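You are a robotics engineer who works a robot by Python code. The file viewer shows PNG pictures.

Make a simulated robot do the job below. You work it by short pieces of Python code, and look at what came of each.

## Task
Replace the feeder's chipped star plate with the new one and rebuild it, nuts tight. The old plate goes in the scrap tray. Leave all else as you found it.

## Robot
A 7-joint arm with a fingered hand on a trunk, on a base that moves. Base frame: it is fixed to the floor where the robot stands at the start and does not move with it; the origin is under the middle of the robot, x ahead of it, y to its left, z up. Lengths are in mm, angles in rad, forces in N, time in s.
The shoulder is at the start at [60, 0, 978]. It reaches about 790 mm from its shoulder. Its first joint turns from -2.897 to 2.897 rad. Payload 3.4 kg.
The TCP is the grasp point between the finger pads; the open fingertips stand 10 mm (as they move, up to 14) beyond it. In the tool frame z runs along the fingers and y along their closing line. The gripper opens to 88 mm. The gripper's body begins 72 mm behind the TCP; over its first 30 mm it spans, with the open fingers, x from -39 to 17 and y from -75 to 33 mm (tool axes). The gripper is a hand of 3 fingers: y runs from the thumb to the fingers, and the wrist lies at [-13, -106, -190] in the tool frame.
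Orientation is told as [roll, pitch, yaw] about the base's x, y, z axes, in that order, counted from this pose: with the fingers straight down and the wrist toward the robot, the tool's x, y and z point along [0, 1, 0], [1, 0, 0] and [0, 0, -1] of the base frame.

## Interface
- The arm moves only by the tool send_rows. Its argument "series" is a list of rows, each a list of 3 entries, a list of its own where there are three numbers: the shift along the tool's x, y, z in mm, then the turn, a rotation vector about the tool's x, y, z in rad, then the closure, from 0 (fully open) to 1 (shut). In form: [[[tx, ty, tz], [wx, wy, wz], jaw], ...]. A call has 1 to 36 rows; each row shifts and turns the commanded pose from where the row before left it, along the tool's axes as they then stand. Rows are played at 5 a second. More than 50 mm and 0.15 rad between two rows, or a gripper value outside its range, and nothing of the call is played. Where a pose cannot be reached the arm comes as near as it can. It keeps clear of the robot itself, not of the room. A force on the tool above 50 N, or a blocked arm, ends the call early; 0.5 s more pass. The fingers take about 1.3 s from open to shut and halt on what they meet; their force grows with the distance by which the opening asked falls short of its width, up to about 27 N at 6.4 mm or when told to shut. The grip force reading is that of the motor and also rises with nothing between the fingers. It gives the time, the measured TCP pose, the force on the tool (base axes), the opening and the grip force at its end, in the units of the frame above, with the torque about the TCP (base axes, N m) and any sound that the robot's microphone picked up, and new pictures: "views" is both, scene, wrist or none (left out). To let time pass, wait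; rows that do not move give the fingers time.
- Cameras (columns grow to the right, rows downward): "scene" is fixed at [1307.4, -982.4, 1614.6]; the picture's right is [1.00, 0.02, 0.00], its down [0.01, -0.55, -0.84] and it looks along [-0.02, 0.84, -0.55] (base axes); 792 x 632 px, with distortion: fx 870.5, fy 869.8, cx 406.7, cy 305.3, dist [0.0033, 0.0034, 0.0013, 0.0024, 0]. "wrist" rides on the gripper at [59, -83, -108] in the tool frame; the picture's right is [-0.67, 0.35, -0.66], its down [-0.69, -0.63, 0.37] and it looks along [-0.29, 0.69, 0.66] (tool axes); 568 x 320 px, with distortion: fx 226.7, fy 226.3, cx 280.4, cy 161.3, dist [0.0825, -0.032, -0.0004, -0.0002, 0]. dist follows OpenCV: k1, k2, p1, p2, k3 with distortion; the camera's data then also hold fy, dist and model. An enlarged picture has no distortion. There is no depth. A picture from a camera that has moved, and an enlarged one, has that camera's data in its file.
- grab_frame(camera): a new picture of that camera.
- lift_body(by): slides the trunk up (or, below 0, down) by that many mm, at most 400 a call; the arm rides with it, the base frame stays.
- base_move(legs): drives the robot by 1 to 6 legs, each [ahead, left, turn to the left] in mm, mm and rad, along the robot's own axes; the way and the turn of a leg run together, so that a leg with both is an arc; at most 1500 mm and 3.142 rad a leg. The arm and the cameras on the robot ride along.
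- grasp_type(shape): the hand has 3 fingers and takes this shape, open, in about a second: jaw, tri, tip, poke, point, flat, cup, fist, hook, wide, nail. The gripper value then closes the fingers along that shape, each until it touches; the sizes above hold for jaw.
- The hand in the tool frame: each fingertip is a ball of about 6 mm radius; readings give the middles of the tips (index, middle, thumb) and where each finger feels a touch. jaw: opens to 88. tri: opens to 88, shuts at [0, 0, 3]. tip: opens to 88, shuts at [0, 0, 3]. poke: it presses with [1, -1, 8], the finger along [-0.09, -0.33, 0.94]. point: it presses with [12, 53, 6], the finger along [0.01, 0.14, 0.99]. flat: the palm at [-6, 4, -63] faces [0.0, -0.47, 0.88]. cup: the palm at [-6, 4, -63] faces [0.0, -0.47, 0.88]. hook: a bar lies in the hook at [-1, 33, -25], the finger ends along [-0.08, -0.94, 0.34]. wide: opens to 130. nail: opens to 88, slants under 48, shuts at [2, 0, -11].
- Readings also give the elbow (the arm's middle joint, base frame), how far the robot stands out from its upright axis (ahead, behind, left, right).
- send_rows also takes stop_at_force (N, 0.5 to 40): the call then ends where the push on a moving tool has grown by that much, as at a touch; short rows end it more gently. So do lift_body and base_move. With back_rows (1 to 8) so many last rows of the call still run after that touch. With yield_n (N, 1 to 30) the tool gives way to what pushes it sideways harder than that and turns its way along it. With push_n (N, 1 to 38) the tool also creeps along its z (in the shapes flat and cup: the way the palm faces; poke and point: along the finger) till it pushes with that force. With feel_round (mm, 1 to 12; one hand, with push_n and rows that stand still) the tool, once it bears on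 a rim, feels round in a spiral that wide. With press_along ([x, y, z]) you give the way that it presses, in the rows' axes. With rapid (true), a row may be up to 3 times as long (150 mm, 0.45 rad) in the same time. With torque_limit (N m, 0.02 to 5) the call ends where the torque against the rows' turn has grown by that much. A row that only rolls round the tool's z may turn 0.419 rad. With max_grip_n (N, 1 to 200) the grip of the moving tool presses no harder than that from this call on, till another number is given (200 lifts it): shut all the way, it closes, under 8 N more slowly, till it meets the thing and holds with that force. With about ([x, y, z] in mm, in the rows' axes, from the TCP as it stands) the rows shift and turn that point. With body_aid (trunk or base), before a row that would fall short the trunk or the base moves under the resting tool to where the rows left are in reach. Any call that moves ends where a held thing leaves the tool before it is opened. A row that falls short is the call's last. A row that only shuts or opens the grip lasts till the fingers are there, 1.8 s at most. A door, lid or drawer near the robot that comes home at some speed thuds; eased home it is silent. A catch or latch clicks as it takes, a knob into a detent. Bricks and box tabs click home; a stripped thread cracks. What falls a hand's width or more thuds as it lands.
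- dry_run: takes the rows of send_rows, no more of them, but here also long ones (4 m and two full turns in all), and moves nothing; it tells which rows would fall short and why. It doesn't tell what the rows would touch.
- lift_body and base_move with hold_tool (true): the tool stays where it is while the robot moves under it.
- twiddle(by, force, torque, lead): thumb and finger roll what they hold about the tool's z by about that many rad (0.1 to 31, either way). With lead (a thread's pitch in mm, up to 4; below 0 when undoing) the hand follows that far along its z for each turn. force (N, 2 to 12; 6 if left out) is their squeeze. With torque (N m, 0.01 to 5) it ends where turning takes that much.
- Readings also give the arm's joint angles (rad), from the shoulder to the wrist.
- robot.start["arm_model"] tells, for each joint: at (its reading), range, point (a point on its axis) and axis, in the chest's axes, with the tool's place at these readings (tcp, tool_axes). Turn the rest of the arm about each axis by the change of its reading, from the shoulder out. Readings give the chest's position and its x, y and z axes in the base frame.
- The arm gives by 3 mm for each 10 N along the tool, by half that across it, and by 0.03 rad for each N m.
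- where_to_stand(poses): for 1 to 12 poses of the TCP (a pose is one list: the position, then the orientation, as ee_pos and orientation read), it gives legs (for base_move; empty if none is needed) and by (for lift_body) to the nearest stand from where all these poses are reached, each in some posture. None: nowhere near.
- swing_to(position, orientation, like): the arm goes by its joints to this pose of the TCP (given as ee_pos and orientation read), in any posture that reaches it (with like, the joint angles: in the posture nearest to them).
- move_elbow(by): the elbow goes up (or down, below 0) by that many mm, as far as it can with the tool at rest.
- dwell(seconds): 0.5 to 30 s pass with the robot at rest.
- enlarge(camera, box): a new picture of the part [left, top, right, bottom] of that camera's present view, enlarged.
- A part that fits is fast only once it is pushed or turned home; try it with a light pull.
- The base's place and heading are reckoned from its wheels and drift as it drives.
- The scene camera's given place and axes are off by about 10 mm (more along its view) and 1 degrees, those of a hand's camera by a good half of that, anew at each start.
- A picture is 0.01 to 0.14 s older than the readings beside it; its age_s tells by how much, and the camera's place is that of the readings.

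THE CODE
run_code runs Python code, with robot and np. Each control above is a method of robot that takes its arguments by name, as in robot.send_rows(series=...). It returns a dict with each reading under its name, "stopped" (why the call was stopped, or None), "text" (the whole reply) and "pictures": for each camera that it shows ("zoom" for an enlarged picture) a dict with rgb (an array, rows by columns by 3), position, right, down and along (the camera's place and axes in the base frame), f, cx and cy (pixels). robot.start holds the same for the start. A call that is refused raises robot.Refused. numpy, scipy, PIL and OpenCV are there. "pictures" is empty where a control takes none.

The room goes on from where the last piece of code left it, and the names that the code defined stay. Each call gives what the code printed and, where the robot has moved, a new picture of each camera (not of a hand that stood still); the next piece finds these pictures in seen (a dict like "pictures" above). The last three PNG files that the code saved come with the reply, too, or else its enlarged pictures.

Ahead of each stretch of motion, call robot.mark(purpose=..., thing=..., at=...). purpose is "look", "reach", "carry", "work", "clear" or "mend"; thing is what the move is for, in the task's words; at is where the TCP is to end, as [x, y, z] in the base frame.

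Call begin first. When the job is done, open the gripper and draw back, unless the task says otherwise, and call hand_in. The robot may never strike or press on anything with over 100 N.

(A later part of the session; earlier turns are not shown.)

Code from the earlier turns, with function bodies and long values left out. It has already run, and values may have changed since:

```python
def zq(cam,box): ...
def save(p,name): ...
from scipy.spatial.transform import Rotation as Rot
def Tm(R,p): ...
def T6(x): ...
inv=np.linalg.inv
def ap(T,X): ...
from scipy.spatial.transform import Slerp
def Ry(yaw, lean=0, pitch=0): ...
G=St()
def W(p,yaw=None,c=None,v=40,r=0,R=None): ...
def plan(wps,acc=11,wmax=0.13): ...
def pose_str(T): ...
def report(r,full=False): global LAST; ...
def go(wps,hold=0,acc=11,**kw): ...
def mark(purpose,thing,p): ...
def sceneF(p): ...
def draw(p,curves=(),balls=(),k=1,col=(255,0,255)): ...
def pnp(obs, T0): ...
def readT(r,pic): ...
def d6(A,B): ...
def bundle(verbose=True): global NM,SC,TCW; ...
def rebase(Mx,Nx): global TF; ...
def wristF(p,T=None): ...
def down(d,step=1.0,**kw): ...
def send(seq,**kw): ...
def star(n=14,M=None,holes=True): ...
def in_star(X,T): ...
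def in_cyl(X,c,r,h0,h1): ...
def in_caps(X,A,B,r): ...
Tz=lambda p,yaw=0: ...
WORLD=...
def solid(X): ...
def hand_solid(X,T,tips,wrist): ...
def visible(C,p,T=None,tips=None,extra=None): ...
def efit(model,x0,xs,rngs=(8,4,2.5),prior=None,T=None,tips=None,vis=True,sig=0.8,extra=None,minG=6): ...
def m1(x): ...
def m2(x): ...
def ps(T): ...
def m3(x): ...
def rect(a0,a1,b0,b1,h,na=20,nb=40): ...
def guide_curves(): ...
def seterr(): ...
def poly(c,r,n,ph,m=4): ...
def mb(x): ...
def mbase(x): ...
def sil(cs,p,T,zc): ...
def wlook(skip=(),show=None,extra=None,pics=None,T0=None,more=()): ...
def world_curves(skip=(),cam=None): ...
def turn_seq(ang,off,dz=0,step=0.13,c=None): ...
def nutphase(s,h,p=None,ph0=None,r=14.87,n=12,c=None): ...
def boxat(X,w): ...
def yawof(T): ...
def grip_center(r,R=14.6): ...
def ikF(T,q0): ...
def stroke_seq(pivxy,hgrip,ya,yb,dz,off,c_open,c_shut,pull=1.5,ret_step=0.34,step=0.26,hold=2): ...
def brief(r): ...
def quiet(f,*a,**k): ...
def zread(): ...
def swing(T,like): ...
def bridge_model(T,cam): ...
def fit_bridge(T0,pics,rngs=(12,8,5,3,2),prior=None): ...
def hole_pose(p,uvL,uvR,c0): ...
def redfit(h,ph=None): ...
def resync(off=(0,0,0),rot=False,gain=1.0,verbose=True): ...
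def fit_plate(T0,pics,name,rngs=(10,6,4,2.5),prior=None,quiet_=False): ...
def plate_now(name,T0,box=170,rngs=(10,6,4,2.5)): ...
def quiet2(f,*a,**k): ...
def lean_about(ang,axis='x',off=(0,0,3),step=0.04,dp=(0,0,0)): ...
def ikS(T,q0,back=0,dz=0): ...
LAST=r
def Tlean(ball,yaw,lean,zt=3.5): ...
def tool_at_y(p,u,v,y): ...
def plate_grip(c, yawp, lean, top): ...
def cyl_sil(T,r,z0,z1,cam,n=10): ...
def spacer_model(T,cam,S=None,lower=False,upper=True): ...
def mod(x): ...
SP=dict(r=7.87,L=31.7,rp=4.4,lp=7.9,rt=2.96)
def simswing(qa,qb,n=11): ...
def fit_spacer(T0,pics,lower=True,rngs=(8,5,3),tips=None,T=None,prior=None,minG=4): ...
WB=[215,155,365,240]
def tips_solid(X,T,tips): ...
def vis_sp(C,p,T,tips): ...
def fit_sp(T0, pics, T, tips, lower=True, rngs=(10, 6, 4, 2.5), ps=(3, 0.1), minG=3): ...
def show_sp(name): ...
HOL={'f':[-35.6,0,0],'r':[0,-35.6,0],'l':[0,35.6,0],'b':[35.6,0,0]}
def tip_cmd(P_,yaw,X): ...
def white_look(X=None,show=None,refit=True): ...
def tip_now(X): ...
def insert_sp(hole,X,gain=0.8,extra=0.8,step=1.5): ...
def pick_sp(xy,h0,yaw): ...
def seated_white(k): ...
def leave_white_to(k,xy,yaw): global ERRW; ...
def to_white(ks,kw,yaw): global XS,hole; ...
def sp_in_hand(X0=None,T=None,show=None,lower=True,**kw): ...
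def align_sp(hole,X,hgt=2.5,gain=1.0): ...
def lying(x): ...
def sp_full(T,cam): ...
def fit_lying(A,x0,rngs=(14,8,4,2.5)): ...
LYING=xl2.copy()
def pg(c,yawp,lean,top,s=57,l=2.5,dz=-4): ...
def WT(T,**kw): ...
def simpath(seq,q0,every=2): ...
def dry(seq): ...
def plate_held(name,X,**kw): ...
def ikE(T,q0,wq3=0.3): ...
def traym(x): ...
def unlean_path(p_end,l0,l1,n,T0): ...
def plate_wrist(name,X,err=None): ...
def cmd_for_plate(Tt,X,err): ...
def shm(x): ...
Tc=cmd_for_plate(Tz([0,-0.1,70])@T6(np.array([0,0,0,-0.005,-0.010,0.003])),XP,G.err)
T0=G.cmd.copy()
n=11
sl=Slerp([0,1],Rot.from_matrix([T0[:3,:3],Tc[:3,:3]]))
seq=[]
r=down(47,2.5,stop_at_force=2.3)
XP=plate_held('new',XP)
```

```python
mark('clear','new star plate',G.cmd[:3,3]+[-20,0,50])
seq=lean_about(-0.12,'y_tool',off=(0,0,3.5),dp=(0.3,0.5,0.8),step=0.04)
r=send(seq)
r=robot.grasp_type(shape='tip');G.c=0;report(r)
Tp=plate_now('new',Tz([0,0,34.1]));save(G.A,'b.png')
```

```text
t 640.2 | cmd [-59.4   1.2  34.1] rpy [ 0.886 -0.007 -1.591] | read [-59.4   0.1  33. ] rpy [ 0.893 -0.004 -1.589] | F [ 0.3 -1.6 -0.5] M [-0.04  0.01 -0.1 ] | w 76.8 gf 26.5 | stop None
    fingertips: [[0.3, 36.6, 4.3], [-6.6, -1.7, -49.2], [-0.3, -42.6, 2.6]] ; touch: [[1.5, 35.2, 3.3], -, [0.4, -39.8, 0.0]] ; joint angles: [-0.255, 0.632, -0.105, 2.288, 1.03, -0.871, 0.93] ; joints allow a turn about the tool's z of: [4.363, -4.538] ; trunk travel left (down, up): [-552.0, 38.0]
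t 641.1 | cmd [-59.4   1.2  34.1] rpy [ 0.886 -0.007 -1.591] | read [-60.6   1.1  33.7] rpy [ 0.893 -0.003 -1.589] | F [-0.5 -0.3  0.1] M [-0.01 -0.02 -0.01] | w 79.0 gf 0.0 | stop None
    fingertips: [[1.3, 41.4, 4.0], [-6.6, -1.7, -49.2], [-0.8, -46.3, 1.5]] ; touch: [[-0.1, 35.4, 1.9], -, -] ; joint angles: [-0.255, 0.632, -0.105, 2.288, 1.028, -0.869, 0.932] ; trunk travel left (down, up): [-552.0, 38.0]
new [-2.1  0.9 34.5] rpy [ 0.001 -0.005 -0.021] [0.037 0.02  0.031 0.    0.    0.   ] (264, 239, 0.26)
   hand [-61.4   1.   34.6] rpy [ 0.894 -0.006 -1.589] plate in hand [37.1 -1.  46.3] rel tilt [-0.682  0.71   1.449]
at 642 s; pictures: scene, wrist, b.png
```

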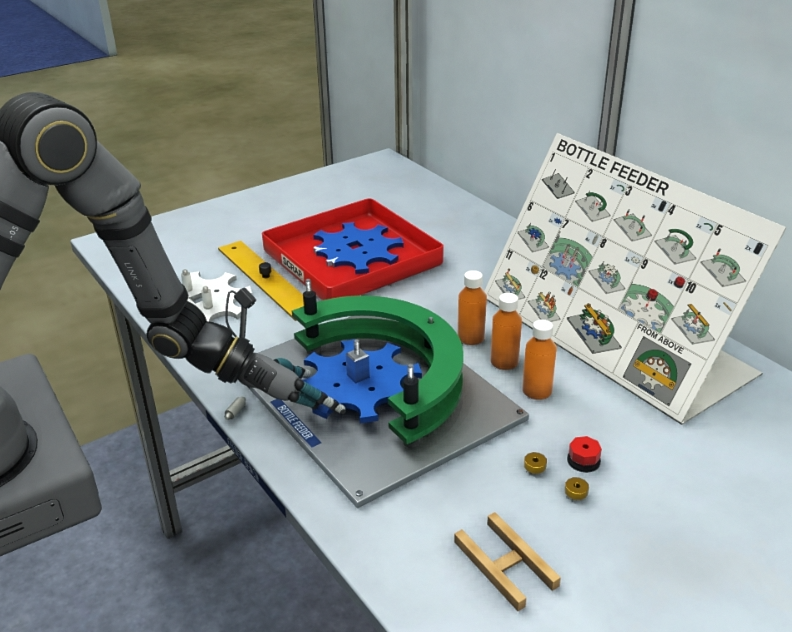

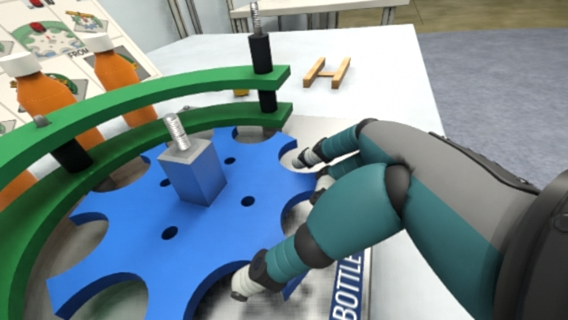

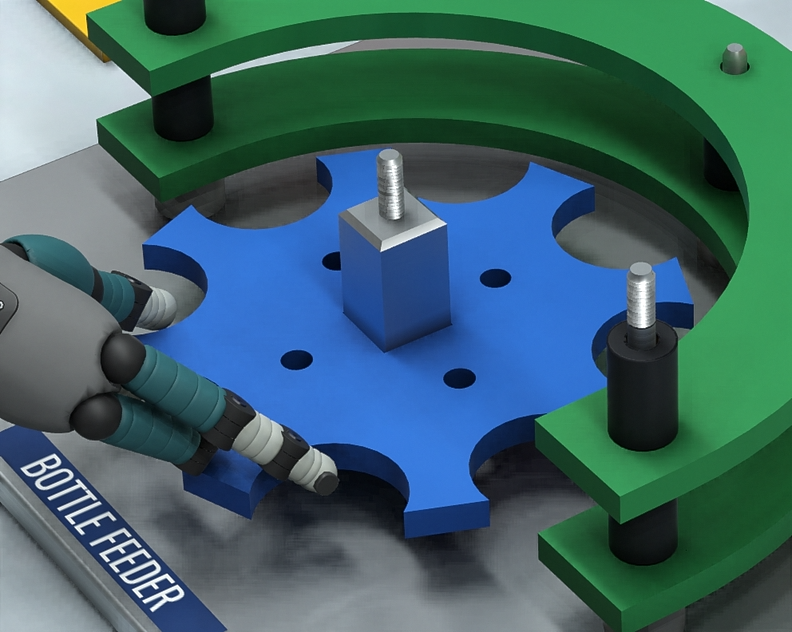

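```python
def blue_fit():
    A=zq('scene',boxat([0,0,34],170));G.A=A;Tw=WORLD['plates']['new']
    Tw=fit_plate(Tz([0,0,34.15],np.arctan2(Tw[1,0],Tw[0,0])),[sceneF(A)],'new',rngs=(6,4,2.5),prior=lambda x:np.r_[x[:2]/5,x[2]/.001,x[3:5]/.0001,x[5]/.05]);WORLD['plates']['new']=Tw;return Tw
xl3,m=fit_lying(zq('scene',[170,355,302,460]),LYING);LYING=xl3
p0=G.cmd[:3,3].copy()
r=go([W(p0+[0,0,12],R=G.cmd[:3,:3],v=8),W(p0+[-12,0,42],R=G.cmd[:3,:3],v=20)])
Tb=blue_fit()
L1=-0.2;yawL=LYING[2]-np.pi/2;uL=np.array([np.cos(LYING[2]),np.sin(LYING[2]),0])
RL=Ry(yawL,L1);gp=np.array([*LYING[:2],LYING[3]+0.6])+4*uL
TL=Tm(RL,gp-RL@np.array([-2,-0.3,3.2]))
mark('mend','spacer',TL[:3,3])
r=robot.grasp_type(shape='jaw');G.c=0
Ta=TL.copy();Ta[2,3]+=22;Tu=TL.copy();Tu[2,3]+=70
seq=plan([WT(Tu,c=0.55,v=30,r=30),WT(Ta,c=0.62,v=18)],acc=8);q=simpath(seq,LAST['joint angles'],3)
r=send(seq)
G.err=np.zeros(3)
T=wlook(skip=('bridge','old'),show='a.png');seterr()
save(zq('scene',[170,335,302,440]),'b.png')
```

```text
[-157.92   81.58    0.56   -1.73] [0.02 0.03 0.   0.01] (81, 80, 0.09)
t 643.8 | cmd [-71.4   1.2  76.1] rpy [ 0.886 -0.007 -1.591] | read [-73.    1.3  75. ] rpy [ 0.893 -0.003 -1.589] | F [ 0.4  0.2 -0.5] M [-0.01 -0.04 -0.01] | w 85.9 gf 0.1 | stop None
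    fingertips: [[0.7, 48.1, 2.7], [-7.3, -3.2, -40.6], [0.1, -50.4, 1.2]] ; joint angles: [-0.265, 0.438, -0.115, 2.389, 1.089, -0.833, 0.82] ; joints allow a turn about the tool's z of: [4.538, -4.887] ; trunk travel left (down, up): [-552.0, 38.0]
new [-0.   0.2 34.2] rpy [ 0.    -0.    -0.024] [0.021 0.022 0.001 0.    0.    0.   ] (152, 151, 0.14)
0 [-72.   2.  76.] [-0.27  0.42 -0.12  2.38  1.12 -0.82  0.77] dq 0.05 e 0.0 [-360.  109.  468.]
3 [-84.  14.  75.] [-0.29  0.35 -0.11  2.4   1.25 -0.74  0.49] dq 0.14 e 0.0 [-377.  107.  478.]
6 [-107.   38.   74.] [-0.3   0.26 -0.07  2.37  1.63 -0.69 -0.16] dq 0.23 e 0.0 [-399.  105.  488.]
9 [-132.   64.   73.] [-0.28  0.24  0.03  2.29  2.01 -0.78 -0.79] dq 0.19 e 0.0 [-402.  105.  490.]
12 [-146.   79.   65.] [-0.26  0.32  0.1   2.18  2.18 -0.91 -1.16] dq 0.08 e 0.0 [-385.  110.  482.]
15 [-152.   85.   27.] [-0.3   0.43  0.08  2.18  2.12 -0.86 -1.05] dq 0.03 e 0.0 [-360.  120.  467.]
16 [-152.   85.   24.] [-0.3   0.45  0.08  2.18  2.11 -0.86 -1.03] dq 0.01 e 0.0 [-358.  121.  465.]
t 648.7 | cmd [-152.2   84.9   23.6] rpy [-0.2    0.    -1.006] | read [-152.5   84.2   23.4] rpy [-0.198  0.002 -1.001] | F [-0.2 -0.9 -1.1] M [-0.02  0.01  0.  ] | w 33.3 gf 0.0 | stop None
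    fingertips: [[5.1, 22.8, 2.8], [-9.9, 22.8, 2.9], [0.2, -23.3, 1.7]] ; joint angles: [-0.316, 0.45, 0.063, 2.185, 2.107, -0.843, -1.033] ; joints allow a turn about the tool's z of: [4.887, -4.887] ; trunk travel left (down, up): [-552.0, 38.0]
TRUE [-151.9   84.1   24.4] rpy [-0.196 -0.002 -1.001] true-cmd [ 0.294 -0.788  0.799  0.001 -0.004  0.005] | true-read [ 0.6 -0.2  1. ] [-0.8 -0.5  1. ] sd [0.13 0.39 0.24] (63, 63, 0.17) coarse [0.   0.   0.75]
at 649 s; pictures: scene, wrist, a.png, b.png
```

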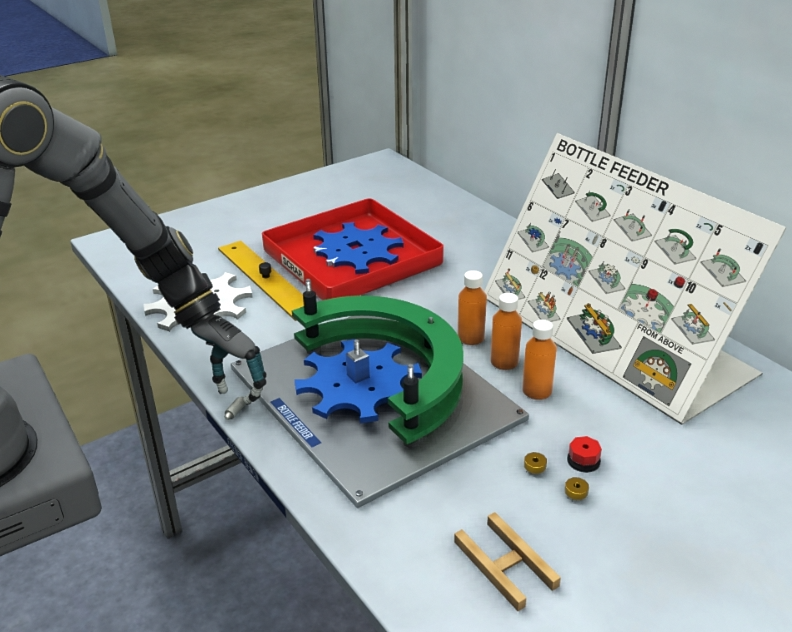

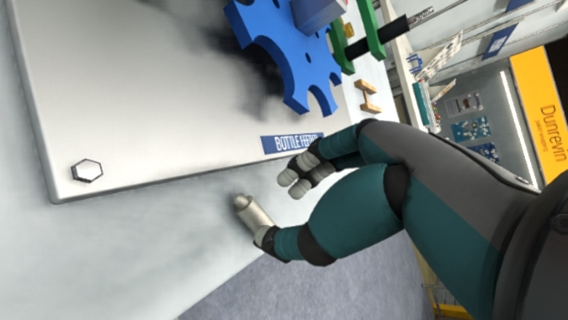

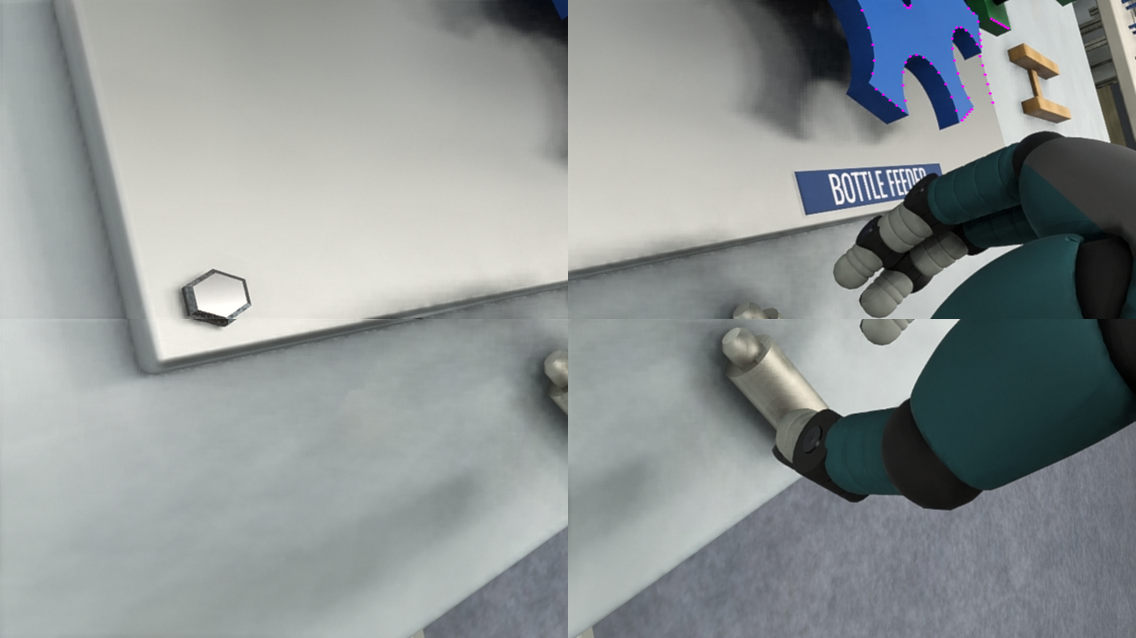

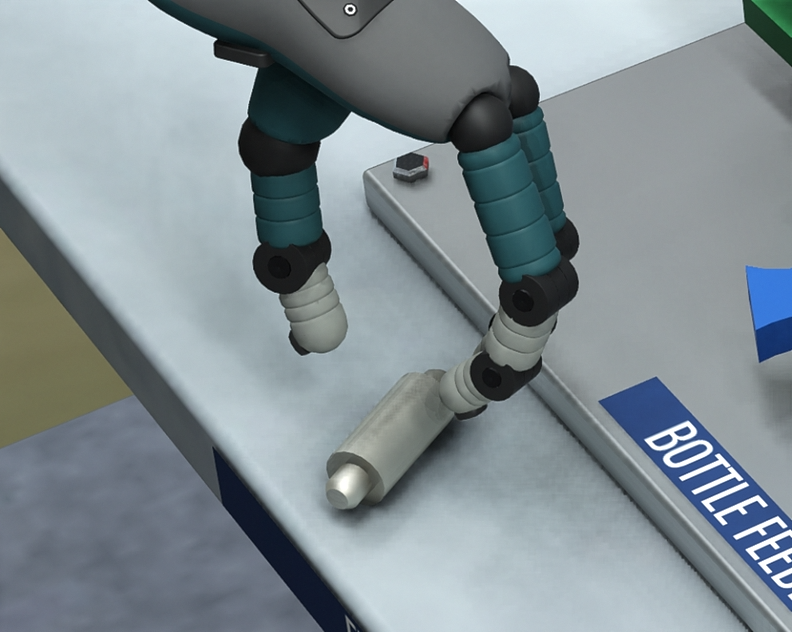

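```python
pw=zq('wrist',[190,160,340,245]);TS=lying(LYING);T0=G.true.copy()
cs=sp_full(TS,(T0@TCW)[:3,3]);cs=[c[vis_sp(c,wristF(pw,T0),T0,LAST['fingertips'])] for c in cs];cs=[c for c in cs if len(c)>2]
mod=lambda x:[(wristF(pw,Tz(x)@T0),cs)]
x,sd,q=efit(mod,np.zeros(3),[1,1,1],rngs=(10,6,3),vis=False,prior=lambda x:x/[2,2,.7],minG=3);print(x.round(2),sd.round(2),q)
save(draw(mod(x)[0][0],cs,k=2),'a.png')
```

```text
[ 0.1  -0.06 -0.32] [0.04 0.2  0.22] (67, 64, 0.16)
at 649 s; pictures: a.png
```

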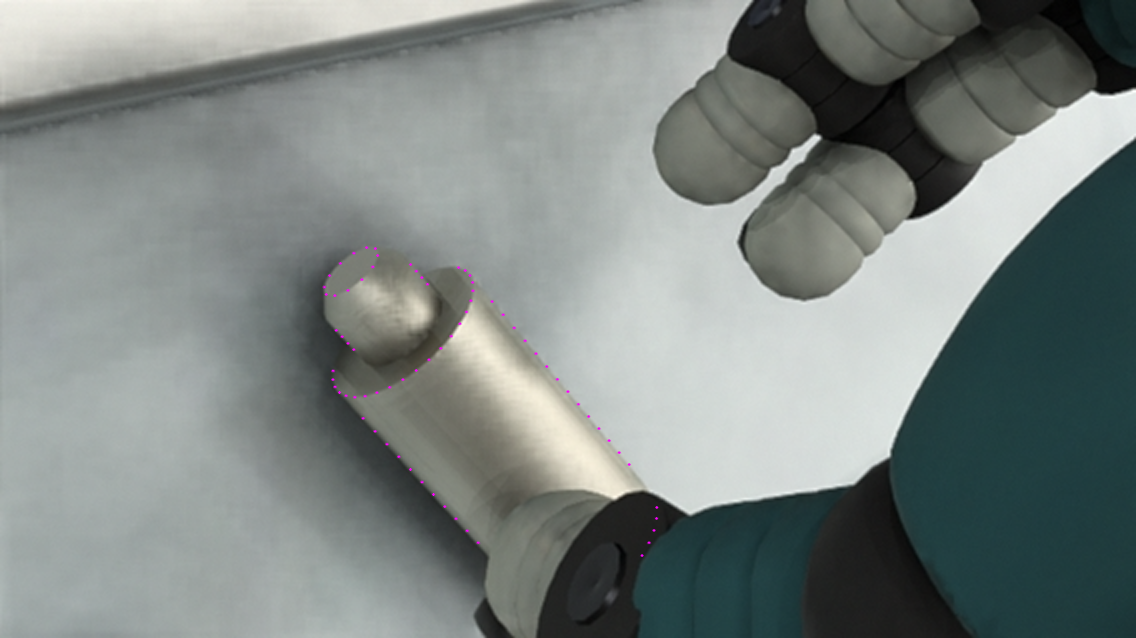

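```python
G.err=G.err+x
Tn=TL.copy();Tn[:3,3]-=G.err;Tu=Tn.copy();Tu[2,3]+=8
r=go([WT(Tu,v=7,r=2,c=0.66),WT(Tn,v=2.5,c=0.66)],acc=4,hold=2,stop_at_force=2.2)
print(brief(r))
T=wlook(skip=('bridge','old'));print('miss',(TL[:3,3]-G.true[:3,3]).round(1))
save(zq('scene',[170,335,302,440]),'b.png');save(zq('wrist',WB),'a.png')
```

```text
t 650.7 | cmd [-152.6   85.7    1.1] rpy [-0.2    0.    -1.006] | read [-152.9   84.5    0. ] rpy [-0.198  0.002 -1.001] | F [-0.2 -0.3  0.2] M [-0.01 -0.03  0.01] | w 31.2 gf 0.0 | stop None
    mean force: [-0.46, 0.09, -0.36] ; fingertips: [[4.9, 21.0, 3.4], [-9.3, 20.8, 3.7], [0.4, -22.4, 1.6]] ; joint angles: [-0.33, 0.527, 0.051, 2.169, 2.059, -0.812, -0.96] ; joints allow a turn about the tool's z of: [4.887, -4.887] ; trunk travel left (down, up): [-552.0, 38.0]
t 650.7 F [-0.3  0.3 -0.4] Mz 0.01 w 31.2 gf 0.0
TRUE [-151.8   85.4    1.9] rpy [-0.196 -0.001 -1.001] true-cmd [ 0.833 -0.336  0.784  0.001 -0.004  0.005] | true-read [1.2 0.9 1.9] [ 0.6 -1.1  1.3] sd [0.16 0.47 0.22] (50, 50, 0.17) coarse [0.75 0.75 0.75]
miss [-0.4 -0.5 -0.3]
at 651 s; pictures: scene, wrist, b.png, a.png
```

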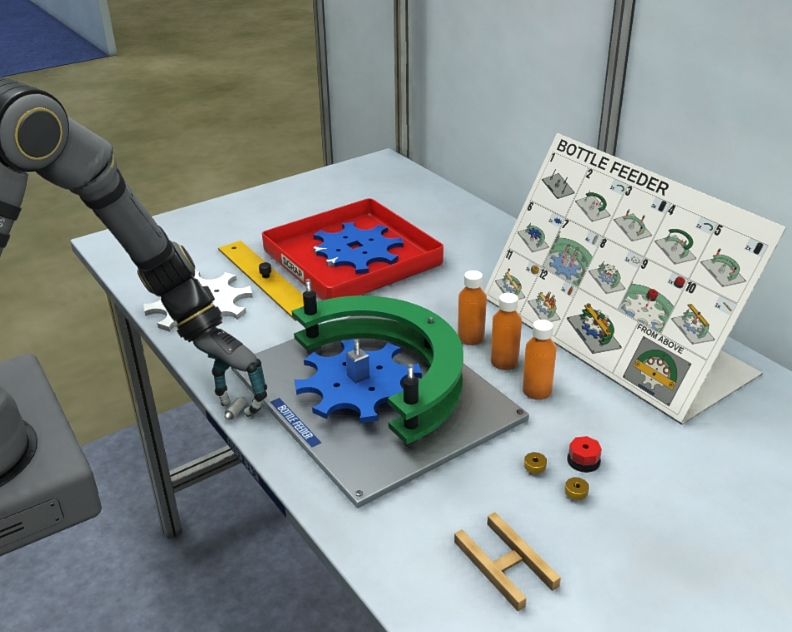

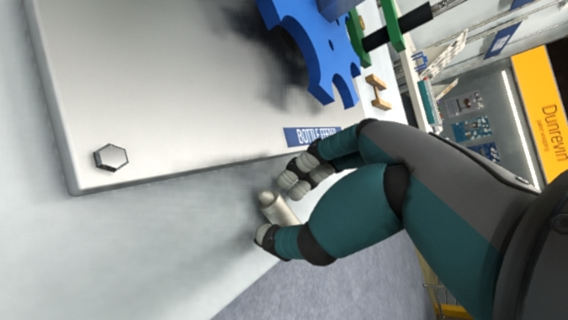

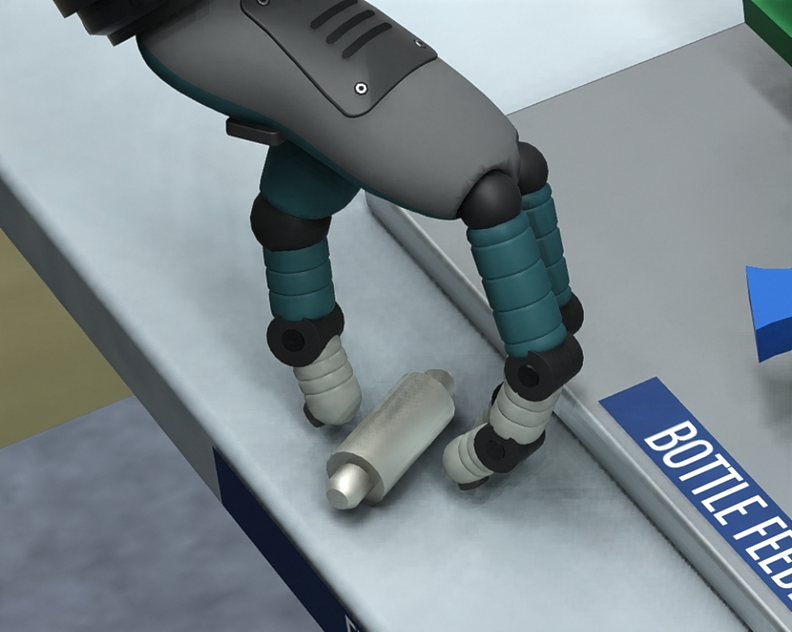

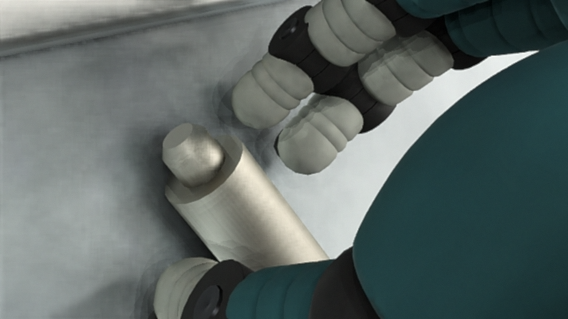

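```python
T=G.cmd.copy();T[2,3]-=0.4
r=send([(T,1.0)],max_grip_n=5)
print(r['text'])
save(zq('scene',[170,335,302,440]),'b.png');save(zq('wrist',WB),'a.png')
```

```text
t 652.3 | cmd [-152.6   85.7    0.7] rpy [-0.2    0.    -1.006] | read [-153.    84.5    0.3] rpy [-0.198  0.002 -1.001] | F [0.1 0.5 0.6] M [0.02 0.02 0.  ] | w 12.5 gf 4.6 | stop None
    fingertips: [[4.9, 10.2, 2.8], [-8.2, 9.3, 2.5], [-0.6, -14.7, 1.8]] ; touch: [[5.7, 5.9, 2.4], [-8.9, 5.8, 4.5], [-0.5, -10.0, 2.8]] ; joint angles: [-0.33, 0.527, 0.051, 2.169, 2.059, -0.812, -0.96] ; joints allow a turn about the tool's z of: [4.887, -4.887] ; trunk travel left (down, up): [-552.0, 38.0]
time: 652.3
ee_pos: [1026.3, -37.8, 831.5]
orientation: [-0.198, 0.002, -0.361]
ft_force: [-0.2, 0.5, 0.6]
moment: [0.0, 0.03, 0.0]
gripper_width: 12.5
gripper_force: 4.6
shape: jaw
fingertips: [[4.9, 10.2, 2.8], [-8.2, 9.3, 2.5], [-0.6, -14.7, 1.8]]
touch: [[5.7, 5.9, 2.4], [-8.9, 5.8, 4.5], [-0.5, -10.0, 2.8]]
joint angles: [-0.33, 0.527, 0.051, 2.169, 2.059, -0.812, -0.96]
elbow: [851.1, -119.0, 1284.3]
joints allow a turn about the tool's z of: [4.887, -4.887]
trunk travel left (down, up): [-552.0, 38.0]
robot x, y, heading: [704.0, -279.6, 0.595]
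stands out: [447.0, 276.0, 273.0, 269.0]
chest position: [703.9, -279.0, 1077.9]
chest axes: [[0.8276, 0.5613, 0.0003], [-0.5613, 0.8276, -0.0008], [-0.0007, 0.0005, 1.0]]
at 652 s; pictures: scene, wrist, b.png, a.png
```

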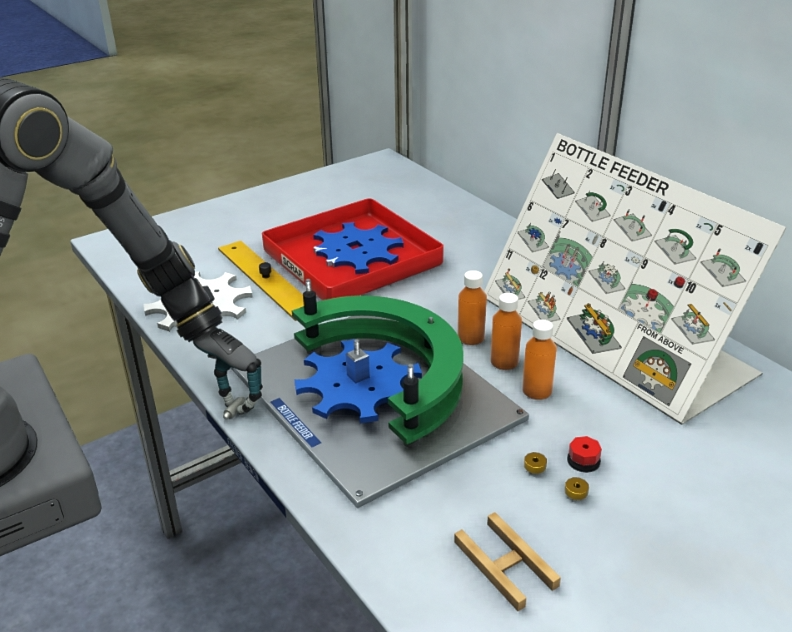

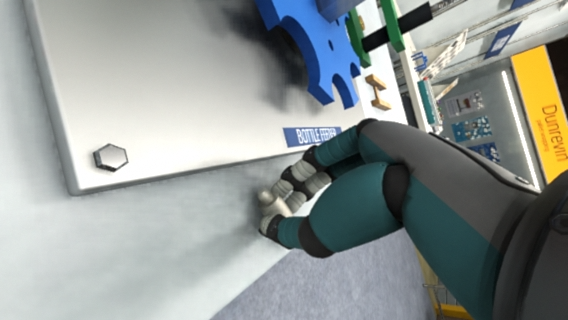

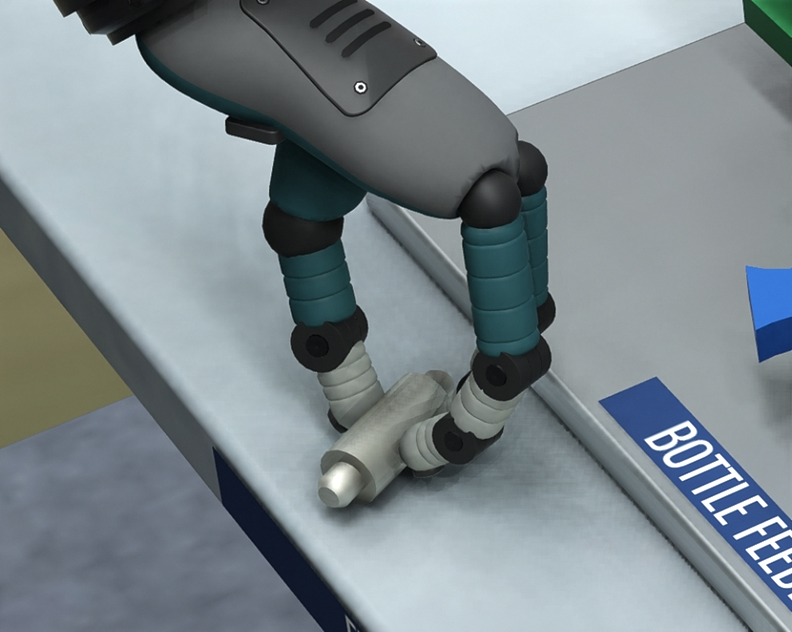

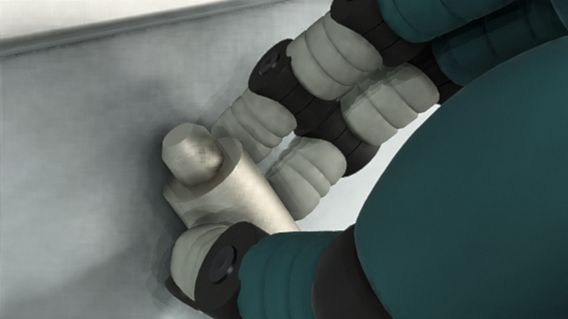

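```python
def fit_sp2(T0,T,pw,ps_,rngs=(10,6,4,2.5)):
    pics=[sceneF(ps_),wristF(pw,T)];tips=LAST['fingertips']
    for rg in (rngs,(4,2.5)):
        masks=[[vis_sp(c,p,T,tips) for c in sp_full(T0,p['position'])] for p in pics]
        def mod(x):
            out=[]
            for p,ms in zip(pics,masks):
                cc=[]
                for c,m in zip(sp_full(T0@T6(np.r_[x,0]),p['position']),ms):
                    idx=np.where(m)[0]
                    for run in np.split(idx,np.where(np.diff(idx)>1)[0]+1):
                        if len(run)>=3: cc.append(c[run])
                if cc: out.append((p,cc))
            return out
        x,sd,q=efit(mod,np.zeros(5),[1,1,1,.02,.02],rngs=rg,vis=False,prior=lambda x:np.r_[x[:3]/3,x[3:]/.1],minG=3)
        G.spm=mod(x);T0=T0@T6(np.r_[x,0])
    return T0,q
def sp_hand2(X,show=None):
    T=G.true;pw=zq('wrist',[215,160,365,245]);ps_=zq('scene',boxat(T[:3,3],132))
    Ts,q=fit_sp2(T@X,T,pw,ps_);X=inv(T)@Ts
    print('foot',Ts[:3,3].round(1),'axis',Ts[:3,2].round(3),'| in hand mid',ap(X,[0,0,20]).round(1),X[:3,2].round(3),q)
    if show: show_sp(show)
    return X
XL=inv(G.true)@lying([LYING[0]-0.7,LYING[1]+1.1,LYING[2]-0.03,LYING[3]])
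p0=G.cmd[:3,3].copy()
r=go([W(p0+[0,0,7],R=G.cmd[:3,:3],v=2.5)],acc=2,hold=4)
T=wlook(skip=('bridge','old'));seterr()
XL=sp_hand2(XL,'a.png')
```

```text
t 654.2 | cmd [-152.6   85.7    7.7] rpy [-0.2    0.    -1.006] | read [-153.9   84.9    7.5] rpy [-0.198  0.002 -1.001] | F [0.5 1.1 0.2] M [-0.04  0.02 -0.01] | w 12.4 gf 5.1 | stop None
    mean force: [0.02, 0.31, -0.29] ; fingertips: [[4.9, 10.2, 2.8], [-8.2, 9.3, 2.5], [-0.6, -14.7, 1.8]] ; touch: [[6.0, 6.1, 3.1], [-7.8, 4.5, 4.0], [-0.5, -9.1, 2.7]] ; joint angles: [-0.325, 0.503, 0.056, 2.178, 2.072, -0.82, -0.977] ; joints allow a turn about the tool's z of: [4.887, -4.887] ; trunk travel left (down, up): [-552.0, 38.0]
TRUE [-152.6   84.9    8.5] rpy [-0.196 -0.001 -1.001] true-cmd [ 0.035 -0.818  0.73   0.001 -0.004  0.005] | true-read [ 1.3 -0.   0.9] [-0.2 -0.1  1. ] sd [0.15 0.45 0.23] (56, 56, 0.17) coarse [0. 0. 0.]
foot [-173.2   74.1    3.5] axis [0.87  0.491 0.04 ] | in hand mid [-2.4 -0.9  4.7] [ 0.971  0.056 -0.233] (109, 106, 0.22)
at 654 s; pictures: scene, wrist, a.png
```

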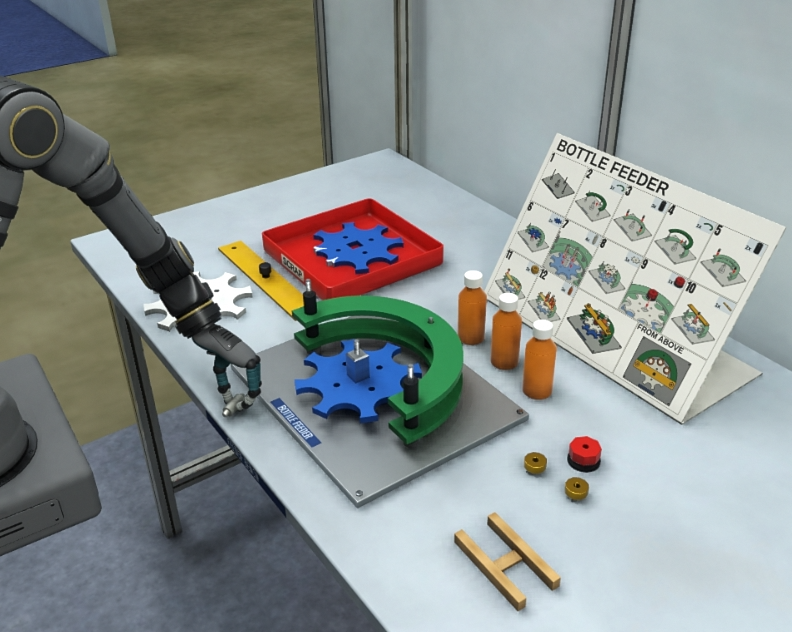

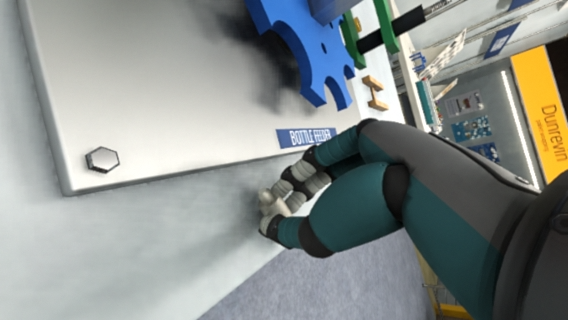

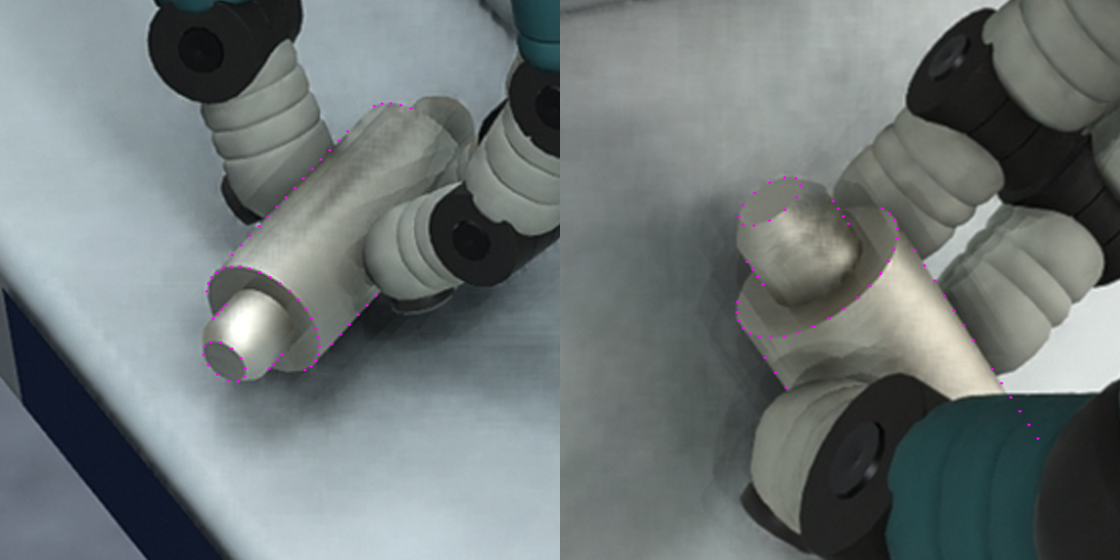

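```python
r=robot.dwell(seconds=2.0);report(r)
XL=sp_hand2(XL,'a.png')
```

```text
t 656.2 | cmd [-152.6   85.7    7.7] rpy [-0.2    0.    -1.006] | read [-153.9   84.9    7.5] rpy [-0.198  0.002 -1.001] | F [ 0.4 -1.3 -0.9] M [ 0.01  0.02 -0.01] | w 13.6 gf 4.9 | stop None
    mean force: [-0.24, 0.09, -0.15] ; fingertips: [[4.9, 10.2, 2.8], [-8.2, 9.3, 2.5], [1.8, -15.5, 1.4]] ; touch: [[6.4, 6.0, 3.3], [-7.5, 4.1, 4.0], [2.1, -9.9, 3.7]] ; joint angles: [-0.325, 0.503, 0.056, 2.178, 2.072, -0.82, -0.977] ; trunk travel left (down, up): [-552.0, 38.0]
foot [-173.4   75.2    4.2] axis [0.89  0.456 0.019] | in hand mid [-2.1 -1.2  4.4] [ 0.973  0.096 -0.212] (108, 103, 0.2)
at 656 s; pictures: scene, wrist, a.png
```

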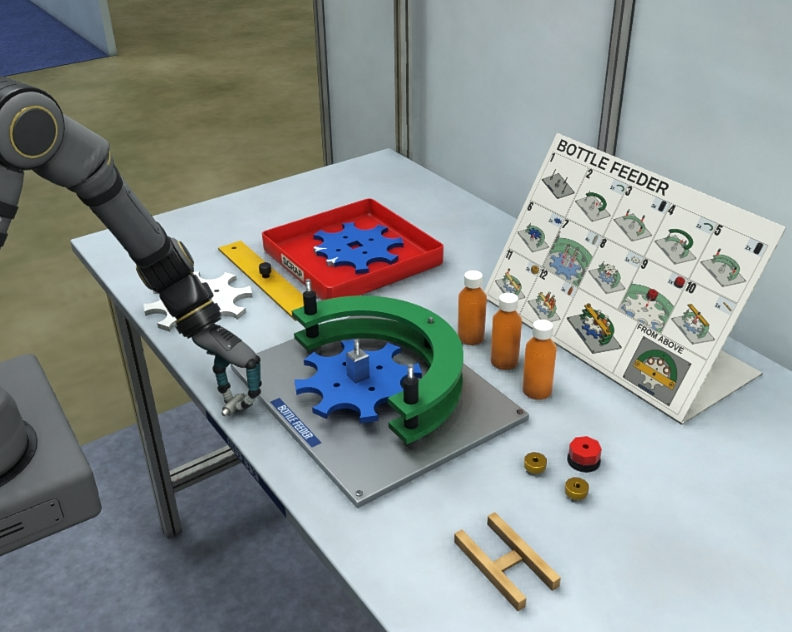

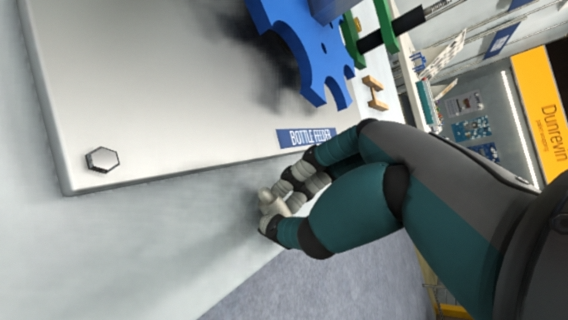

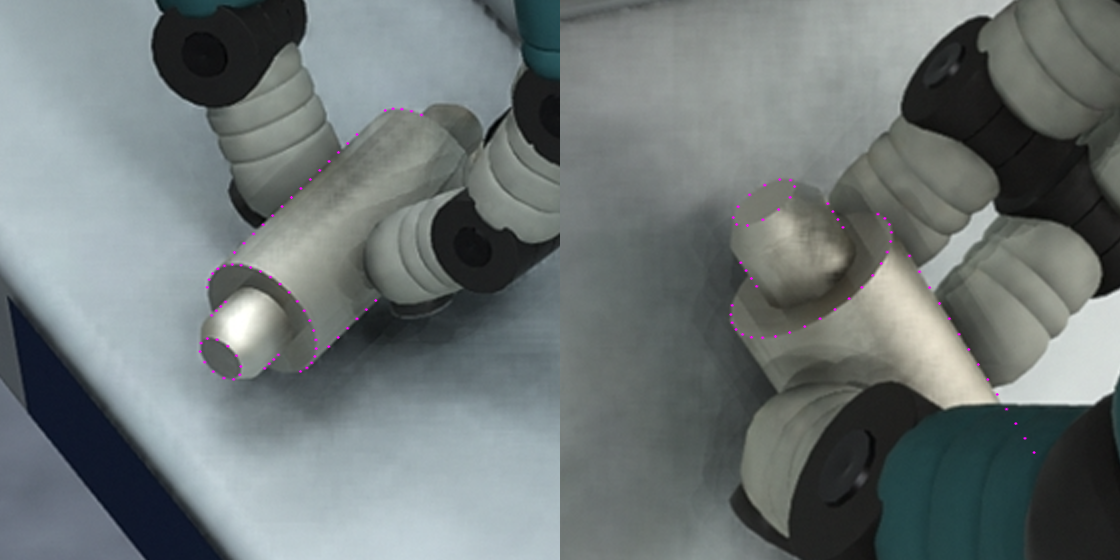

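```python
def cmd_for_sp(X,R_nom,tip,err):
    ax=R_nom@X[:3,2];R=Rot.from_rotvec(np.cross(ax,[0,0,1])/max(np.linalg.norm(np.cross(ax,[0,0,1])),1e-9)*np.arccos(np.clip(ax[2],-1,1))).as_matrix()@R_nom
    p=np.array(tip)-R@ap(X,[0,0,-SP['lp']]);dR=G.true[:3,:3]@G.cmd[:3,:3].T
    return Tm(dR.T@R,p-err)
hole=ap(WORLD['plates']['new'],HOL['f'])
Tc=cmd_for_sp(XL,Ry(-np.pi/2,1.357),hole+[0,0,8],np.array([0.3,-1,0.5]));print(pose_str(Tc))
mark('mend','spacer',Tc[:3,3]-[0,0,16])
sl=Slerp([0,1],Rot.from_matrix([G.cmd[:3,:3],Tc[:3,:3]]))
seq=plan([W([-143,78,50],R=sl(.12).as_matrix(),v=12,r=25),W([-85,35,84],R=sl(.7).as_matrix(),v=14,r=30),W(Tc[:3,3]+[-4,2,9],R=Tc[:3,:3],v=12,r=8),WT(Tc,v=8)],acc=5,wmax=0.11)
print(len(seq))
for T,c in seq[::2]: print(T[:3,3].round(),'tip',ap(T@XL,[0,0,-7.9]).round(),'ring',ap(T,[-12,-62,-130]).round())
q=simpath(seq,LAST['joint angles'],5)
r=send(seq+[seq[-1]])
G.err=np.array([0.3,-1,0.5]);T=wlook(skip=('bridge','old'));seterr()
XL=sp_hand2(XL,'a.png');print('tip-hole',(tip_now(XL)-hole).round(2))
```

```text
[-39.7   1.1  72.6] rpy [ 1.352 -0.097 -1.575]
23
[-152.   85.    9.] tip [-180.   72.    5.] ring [-174.  145.  139.]
[-149.   83.   24.] tip [-177.   70.   17.] ring [-178.  141.  153.]
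[-141.   77.   45.] tip [-168.   65.   35.] ring [-182.  133.  172.]
[-134.   71.   54.] tip [-160.   61.   40.] ring [-190.  125.  176.]
[-123.   63.   62.] tip [-146.   54.   43.] ring [-198.  114.  174.]
[-109.   53.   70.] tip [-129.   46.   46.] ring [-203.  104.  167.]
[-96.  43.  77.] tip [-111.   39.   50.] ring [-206.   95.  155.]
[-82.  32.  81.] tip [-91.  30.  52.] ring [-203.   86.  139.]
[-64.  19.  83.] tip [-67.  18.  52.] ring [-191.   77.  119.]
[-51.   9.  82.] tip [-50.   9.  51.] ring [-180.   70.  102.]
[-45.   4.  80.] tip [-41.   5.  49.] ring [-174.   68.   90.]
[-40.   1.  73.] tip [-36.   2.  42.] ring [-169.   65.   83.]
0 [-152.   85.    9.] [-0.32  0.49  0.06  2.18  2.08 -0.83 -0.98] dq 0.01 e 0.0 [-349.  126.  459.]
5 [-138.   74.   50.] [-0.34  0.31  0.01  2.3   1.94 -0.76 -0.75] dq 0.09 e 0.0 [-387.  115.  482.]
10 [-109.   53.   70.] [-0.35  0.28 -0.06  2.47  1.31 -0.75  0.16] dq 0.21 e 0.0 [-394.  112.  486.]
15 [-72.  25.  83.] [-0.29  0.53 -0.07  2.45  0.88 -1.12  0.99] dq 0.13 e 0.0 [-339.  118.  453.]
20 [-45.   4.  80.] [-0.25  0.79 -0.08  2.28  0.83 -1.37  1.34] dq 0.03 e 0.0 [-291.  121.  405.]
22 [-40.   1.  73.] [-0.24  0.82 -0.08  2.25  0.82 -1.36  1.35] dq 0.01 e 0.0 [-285.  121.  398.]
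t 661.2 | cmd [-39.7   1.1  72.6] rpy [ 1.352 -0.097 -1.575] | read [-40.1   1.2  73.4] rpy [ 1.358 -0.1   -1.574] | F [-0.1 -0.2 -0.3] M [0.03 0.01 0.01] | w 12.5 gf 5.2 | stop None
    fingertips: [[4.9, 10.2, 2.8], [-8.2, 9.3, 2.5], [0.7, -15.2, 2.3]] ; touch: [[5.9, 5.5, 2.8], [-7.8, 5.5, 4.7], [0.1, -10.3, 3.3]] ; joint angles: [-0.288, 0.841, -0.126, 2.246, 0.829, -1.353, 1.384] ; joints allow a turn about the tool's z of: [6.283, -2.618] ; trunk travel left (down, up): [-552.0, 38.0]
TRUE [-39.2  -0.1  73.1] rpy [ 1.359 -0.102 -1.576] true-cmd [ 0.498 -1.202  0.518 -0.005 -0.007 -0.   ] | true-read [ 0.8 -1.2 -0.3] [ 0.2 -1.   1.2] sd [0.05 0.04 0.07] (349, 342, 0.09) coarse [ 0.75 -0.75 -0.75]
foot [-35.4   0.8  50.2] axis [-0.02   0.031  0.999] | in hand mid [-2.  -1.8  4. ] [ 0.971  0.072 -0.23 ] (90, 86, 0.22)
tip-hole [ 0.39 -0.45  8.15]
at 661 s; pictures: scene, wrist, a.png
```

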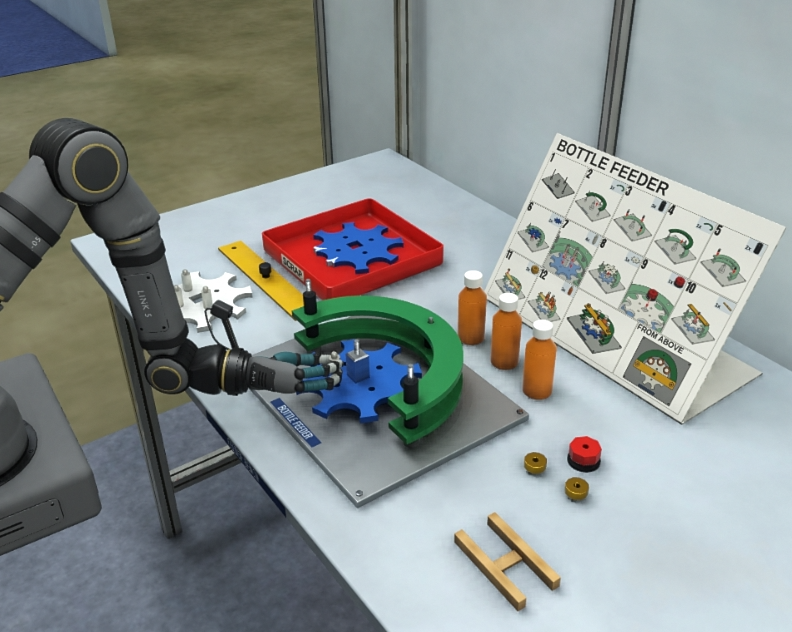

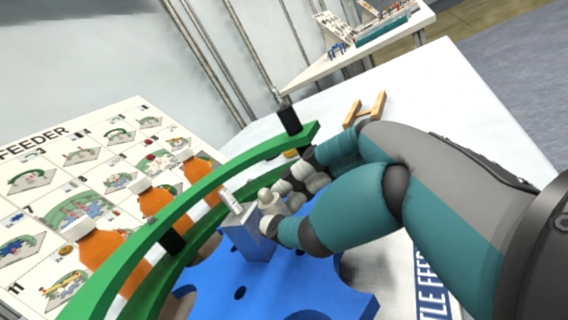

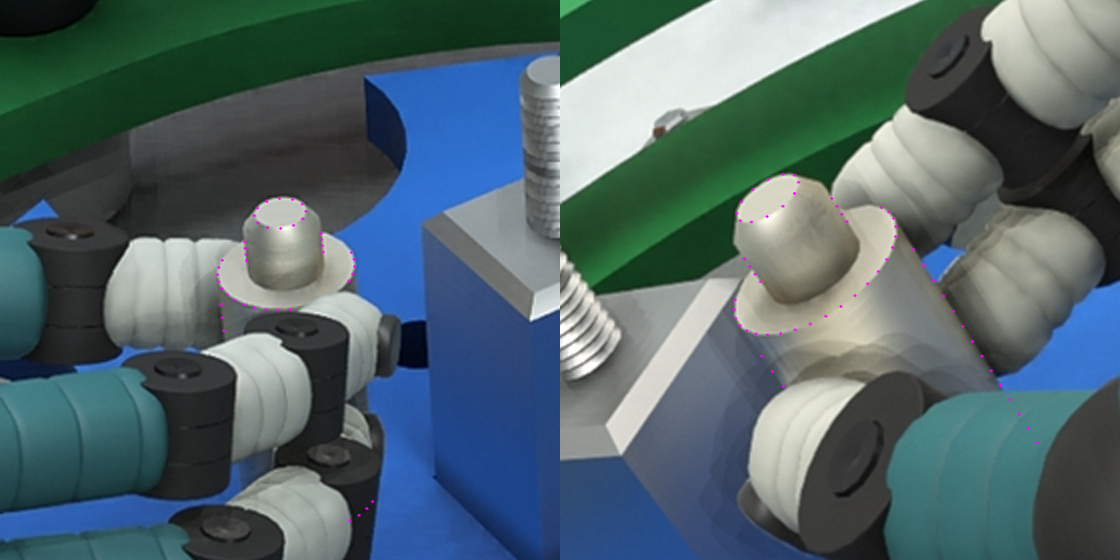

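```python
r=align_sp(hole,XL,hgt=2.2)
T=wlook(skip=('bridge','old'));seterr()
XL=sp_hand2(XL,'a.png');print('tip-hole',(tip_now(XL)-hole).round(2))
save(zq('scene',boxat([-40,0,45],132)),'b.png')
```

```text
t 662.0 | cmd [-39.5   0.6  66.7] rpy [ 1.332 -0.067 -1.574] | read [-39.4   0.   65.6] rpy [ 1.339 -0.065 -1.572] | F [-0.2  0.2 -0.1] M [ 0.02 -0.01 -0.01] | w 12.5 gf 5.2 | stop None
    fingertips: [[4.9, 10.2, 2.8], [-8.2, 9.3, 2.5], [0.7, -15.2, 2.3]] ; touch: [[5.6, 5.9, 3.0], [-8.5, 4.8, 4.0], [0.0, -10.4, 3.3]] ; joint angles: [-0.276, 0.836, -0.12, 2.244, 0.82, -1.316, 1.389] ; joints allow a turn about the tool's z of: [6.283, -2.618] ; trunk travel left (down, up): [-552.0, 38.0]
TRUE [-38.5  -0.9  66.7] rpy [ 1.337 -0.071 -1.575] true-cmd [ 1.044 -1.539  0.013 -0.004 -0.006 -0.001] | true-read [ 0.9 -0.9  1.1] [-0.4 -1.2 -0.2] sd [0.05 0.04 0.06] (353, 347, 0.15) coarse [ 0.   -0.75 -0.75]
foot [-35.2   0.9  43.8] axis [ 0.002 -0.004  1.   ] | in hand mid [-2.  -1.9  3.8] [ 0.971  0.075 -0.228] (94, 92, 0.22)
tip-hole [ 0.36 -0.12  1.72]
at 662 s; pictures: scene, wrist, a.png, b.png
```

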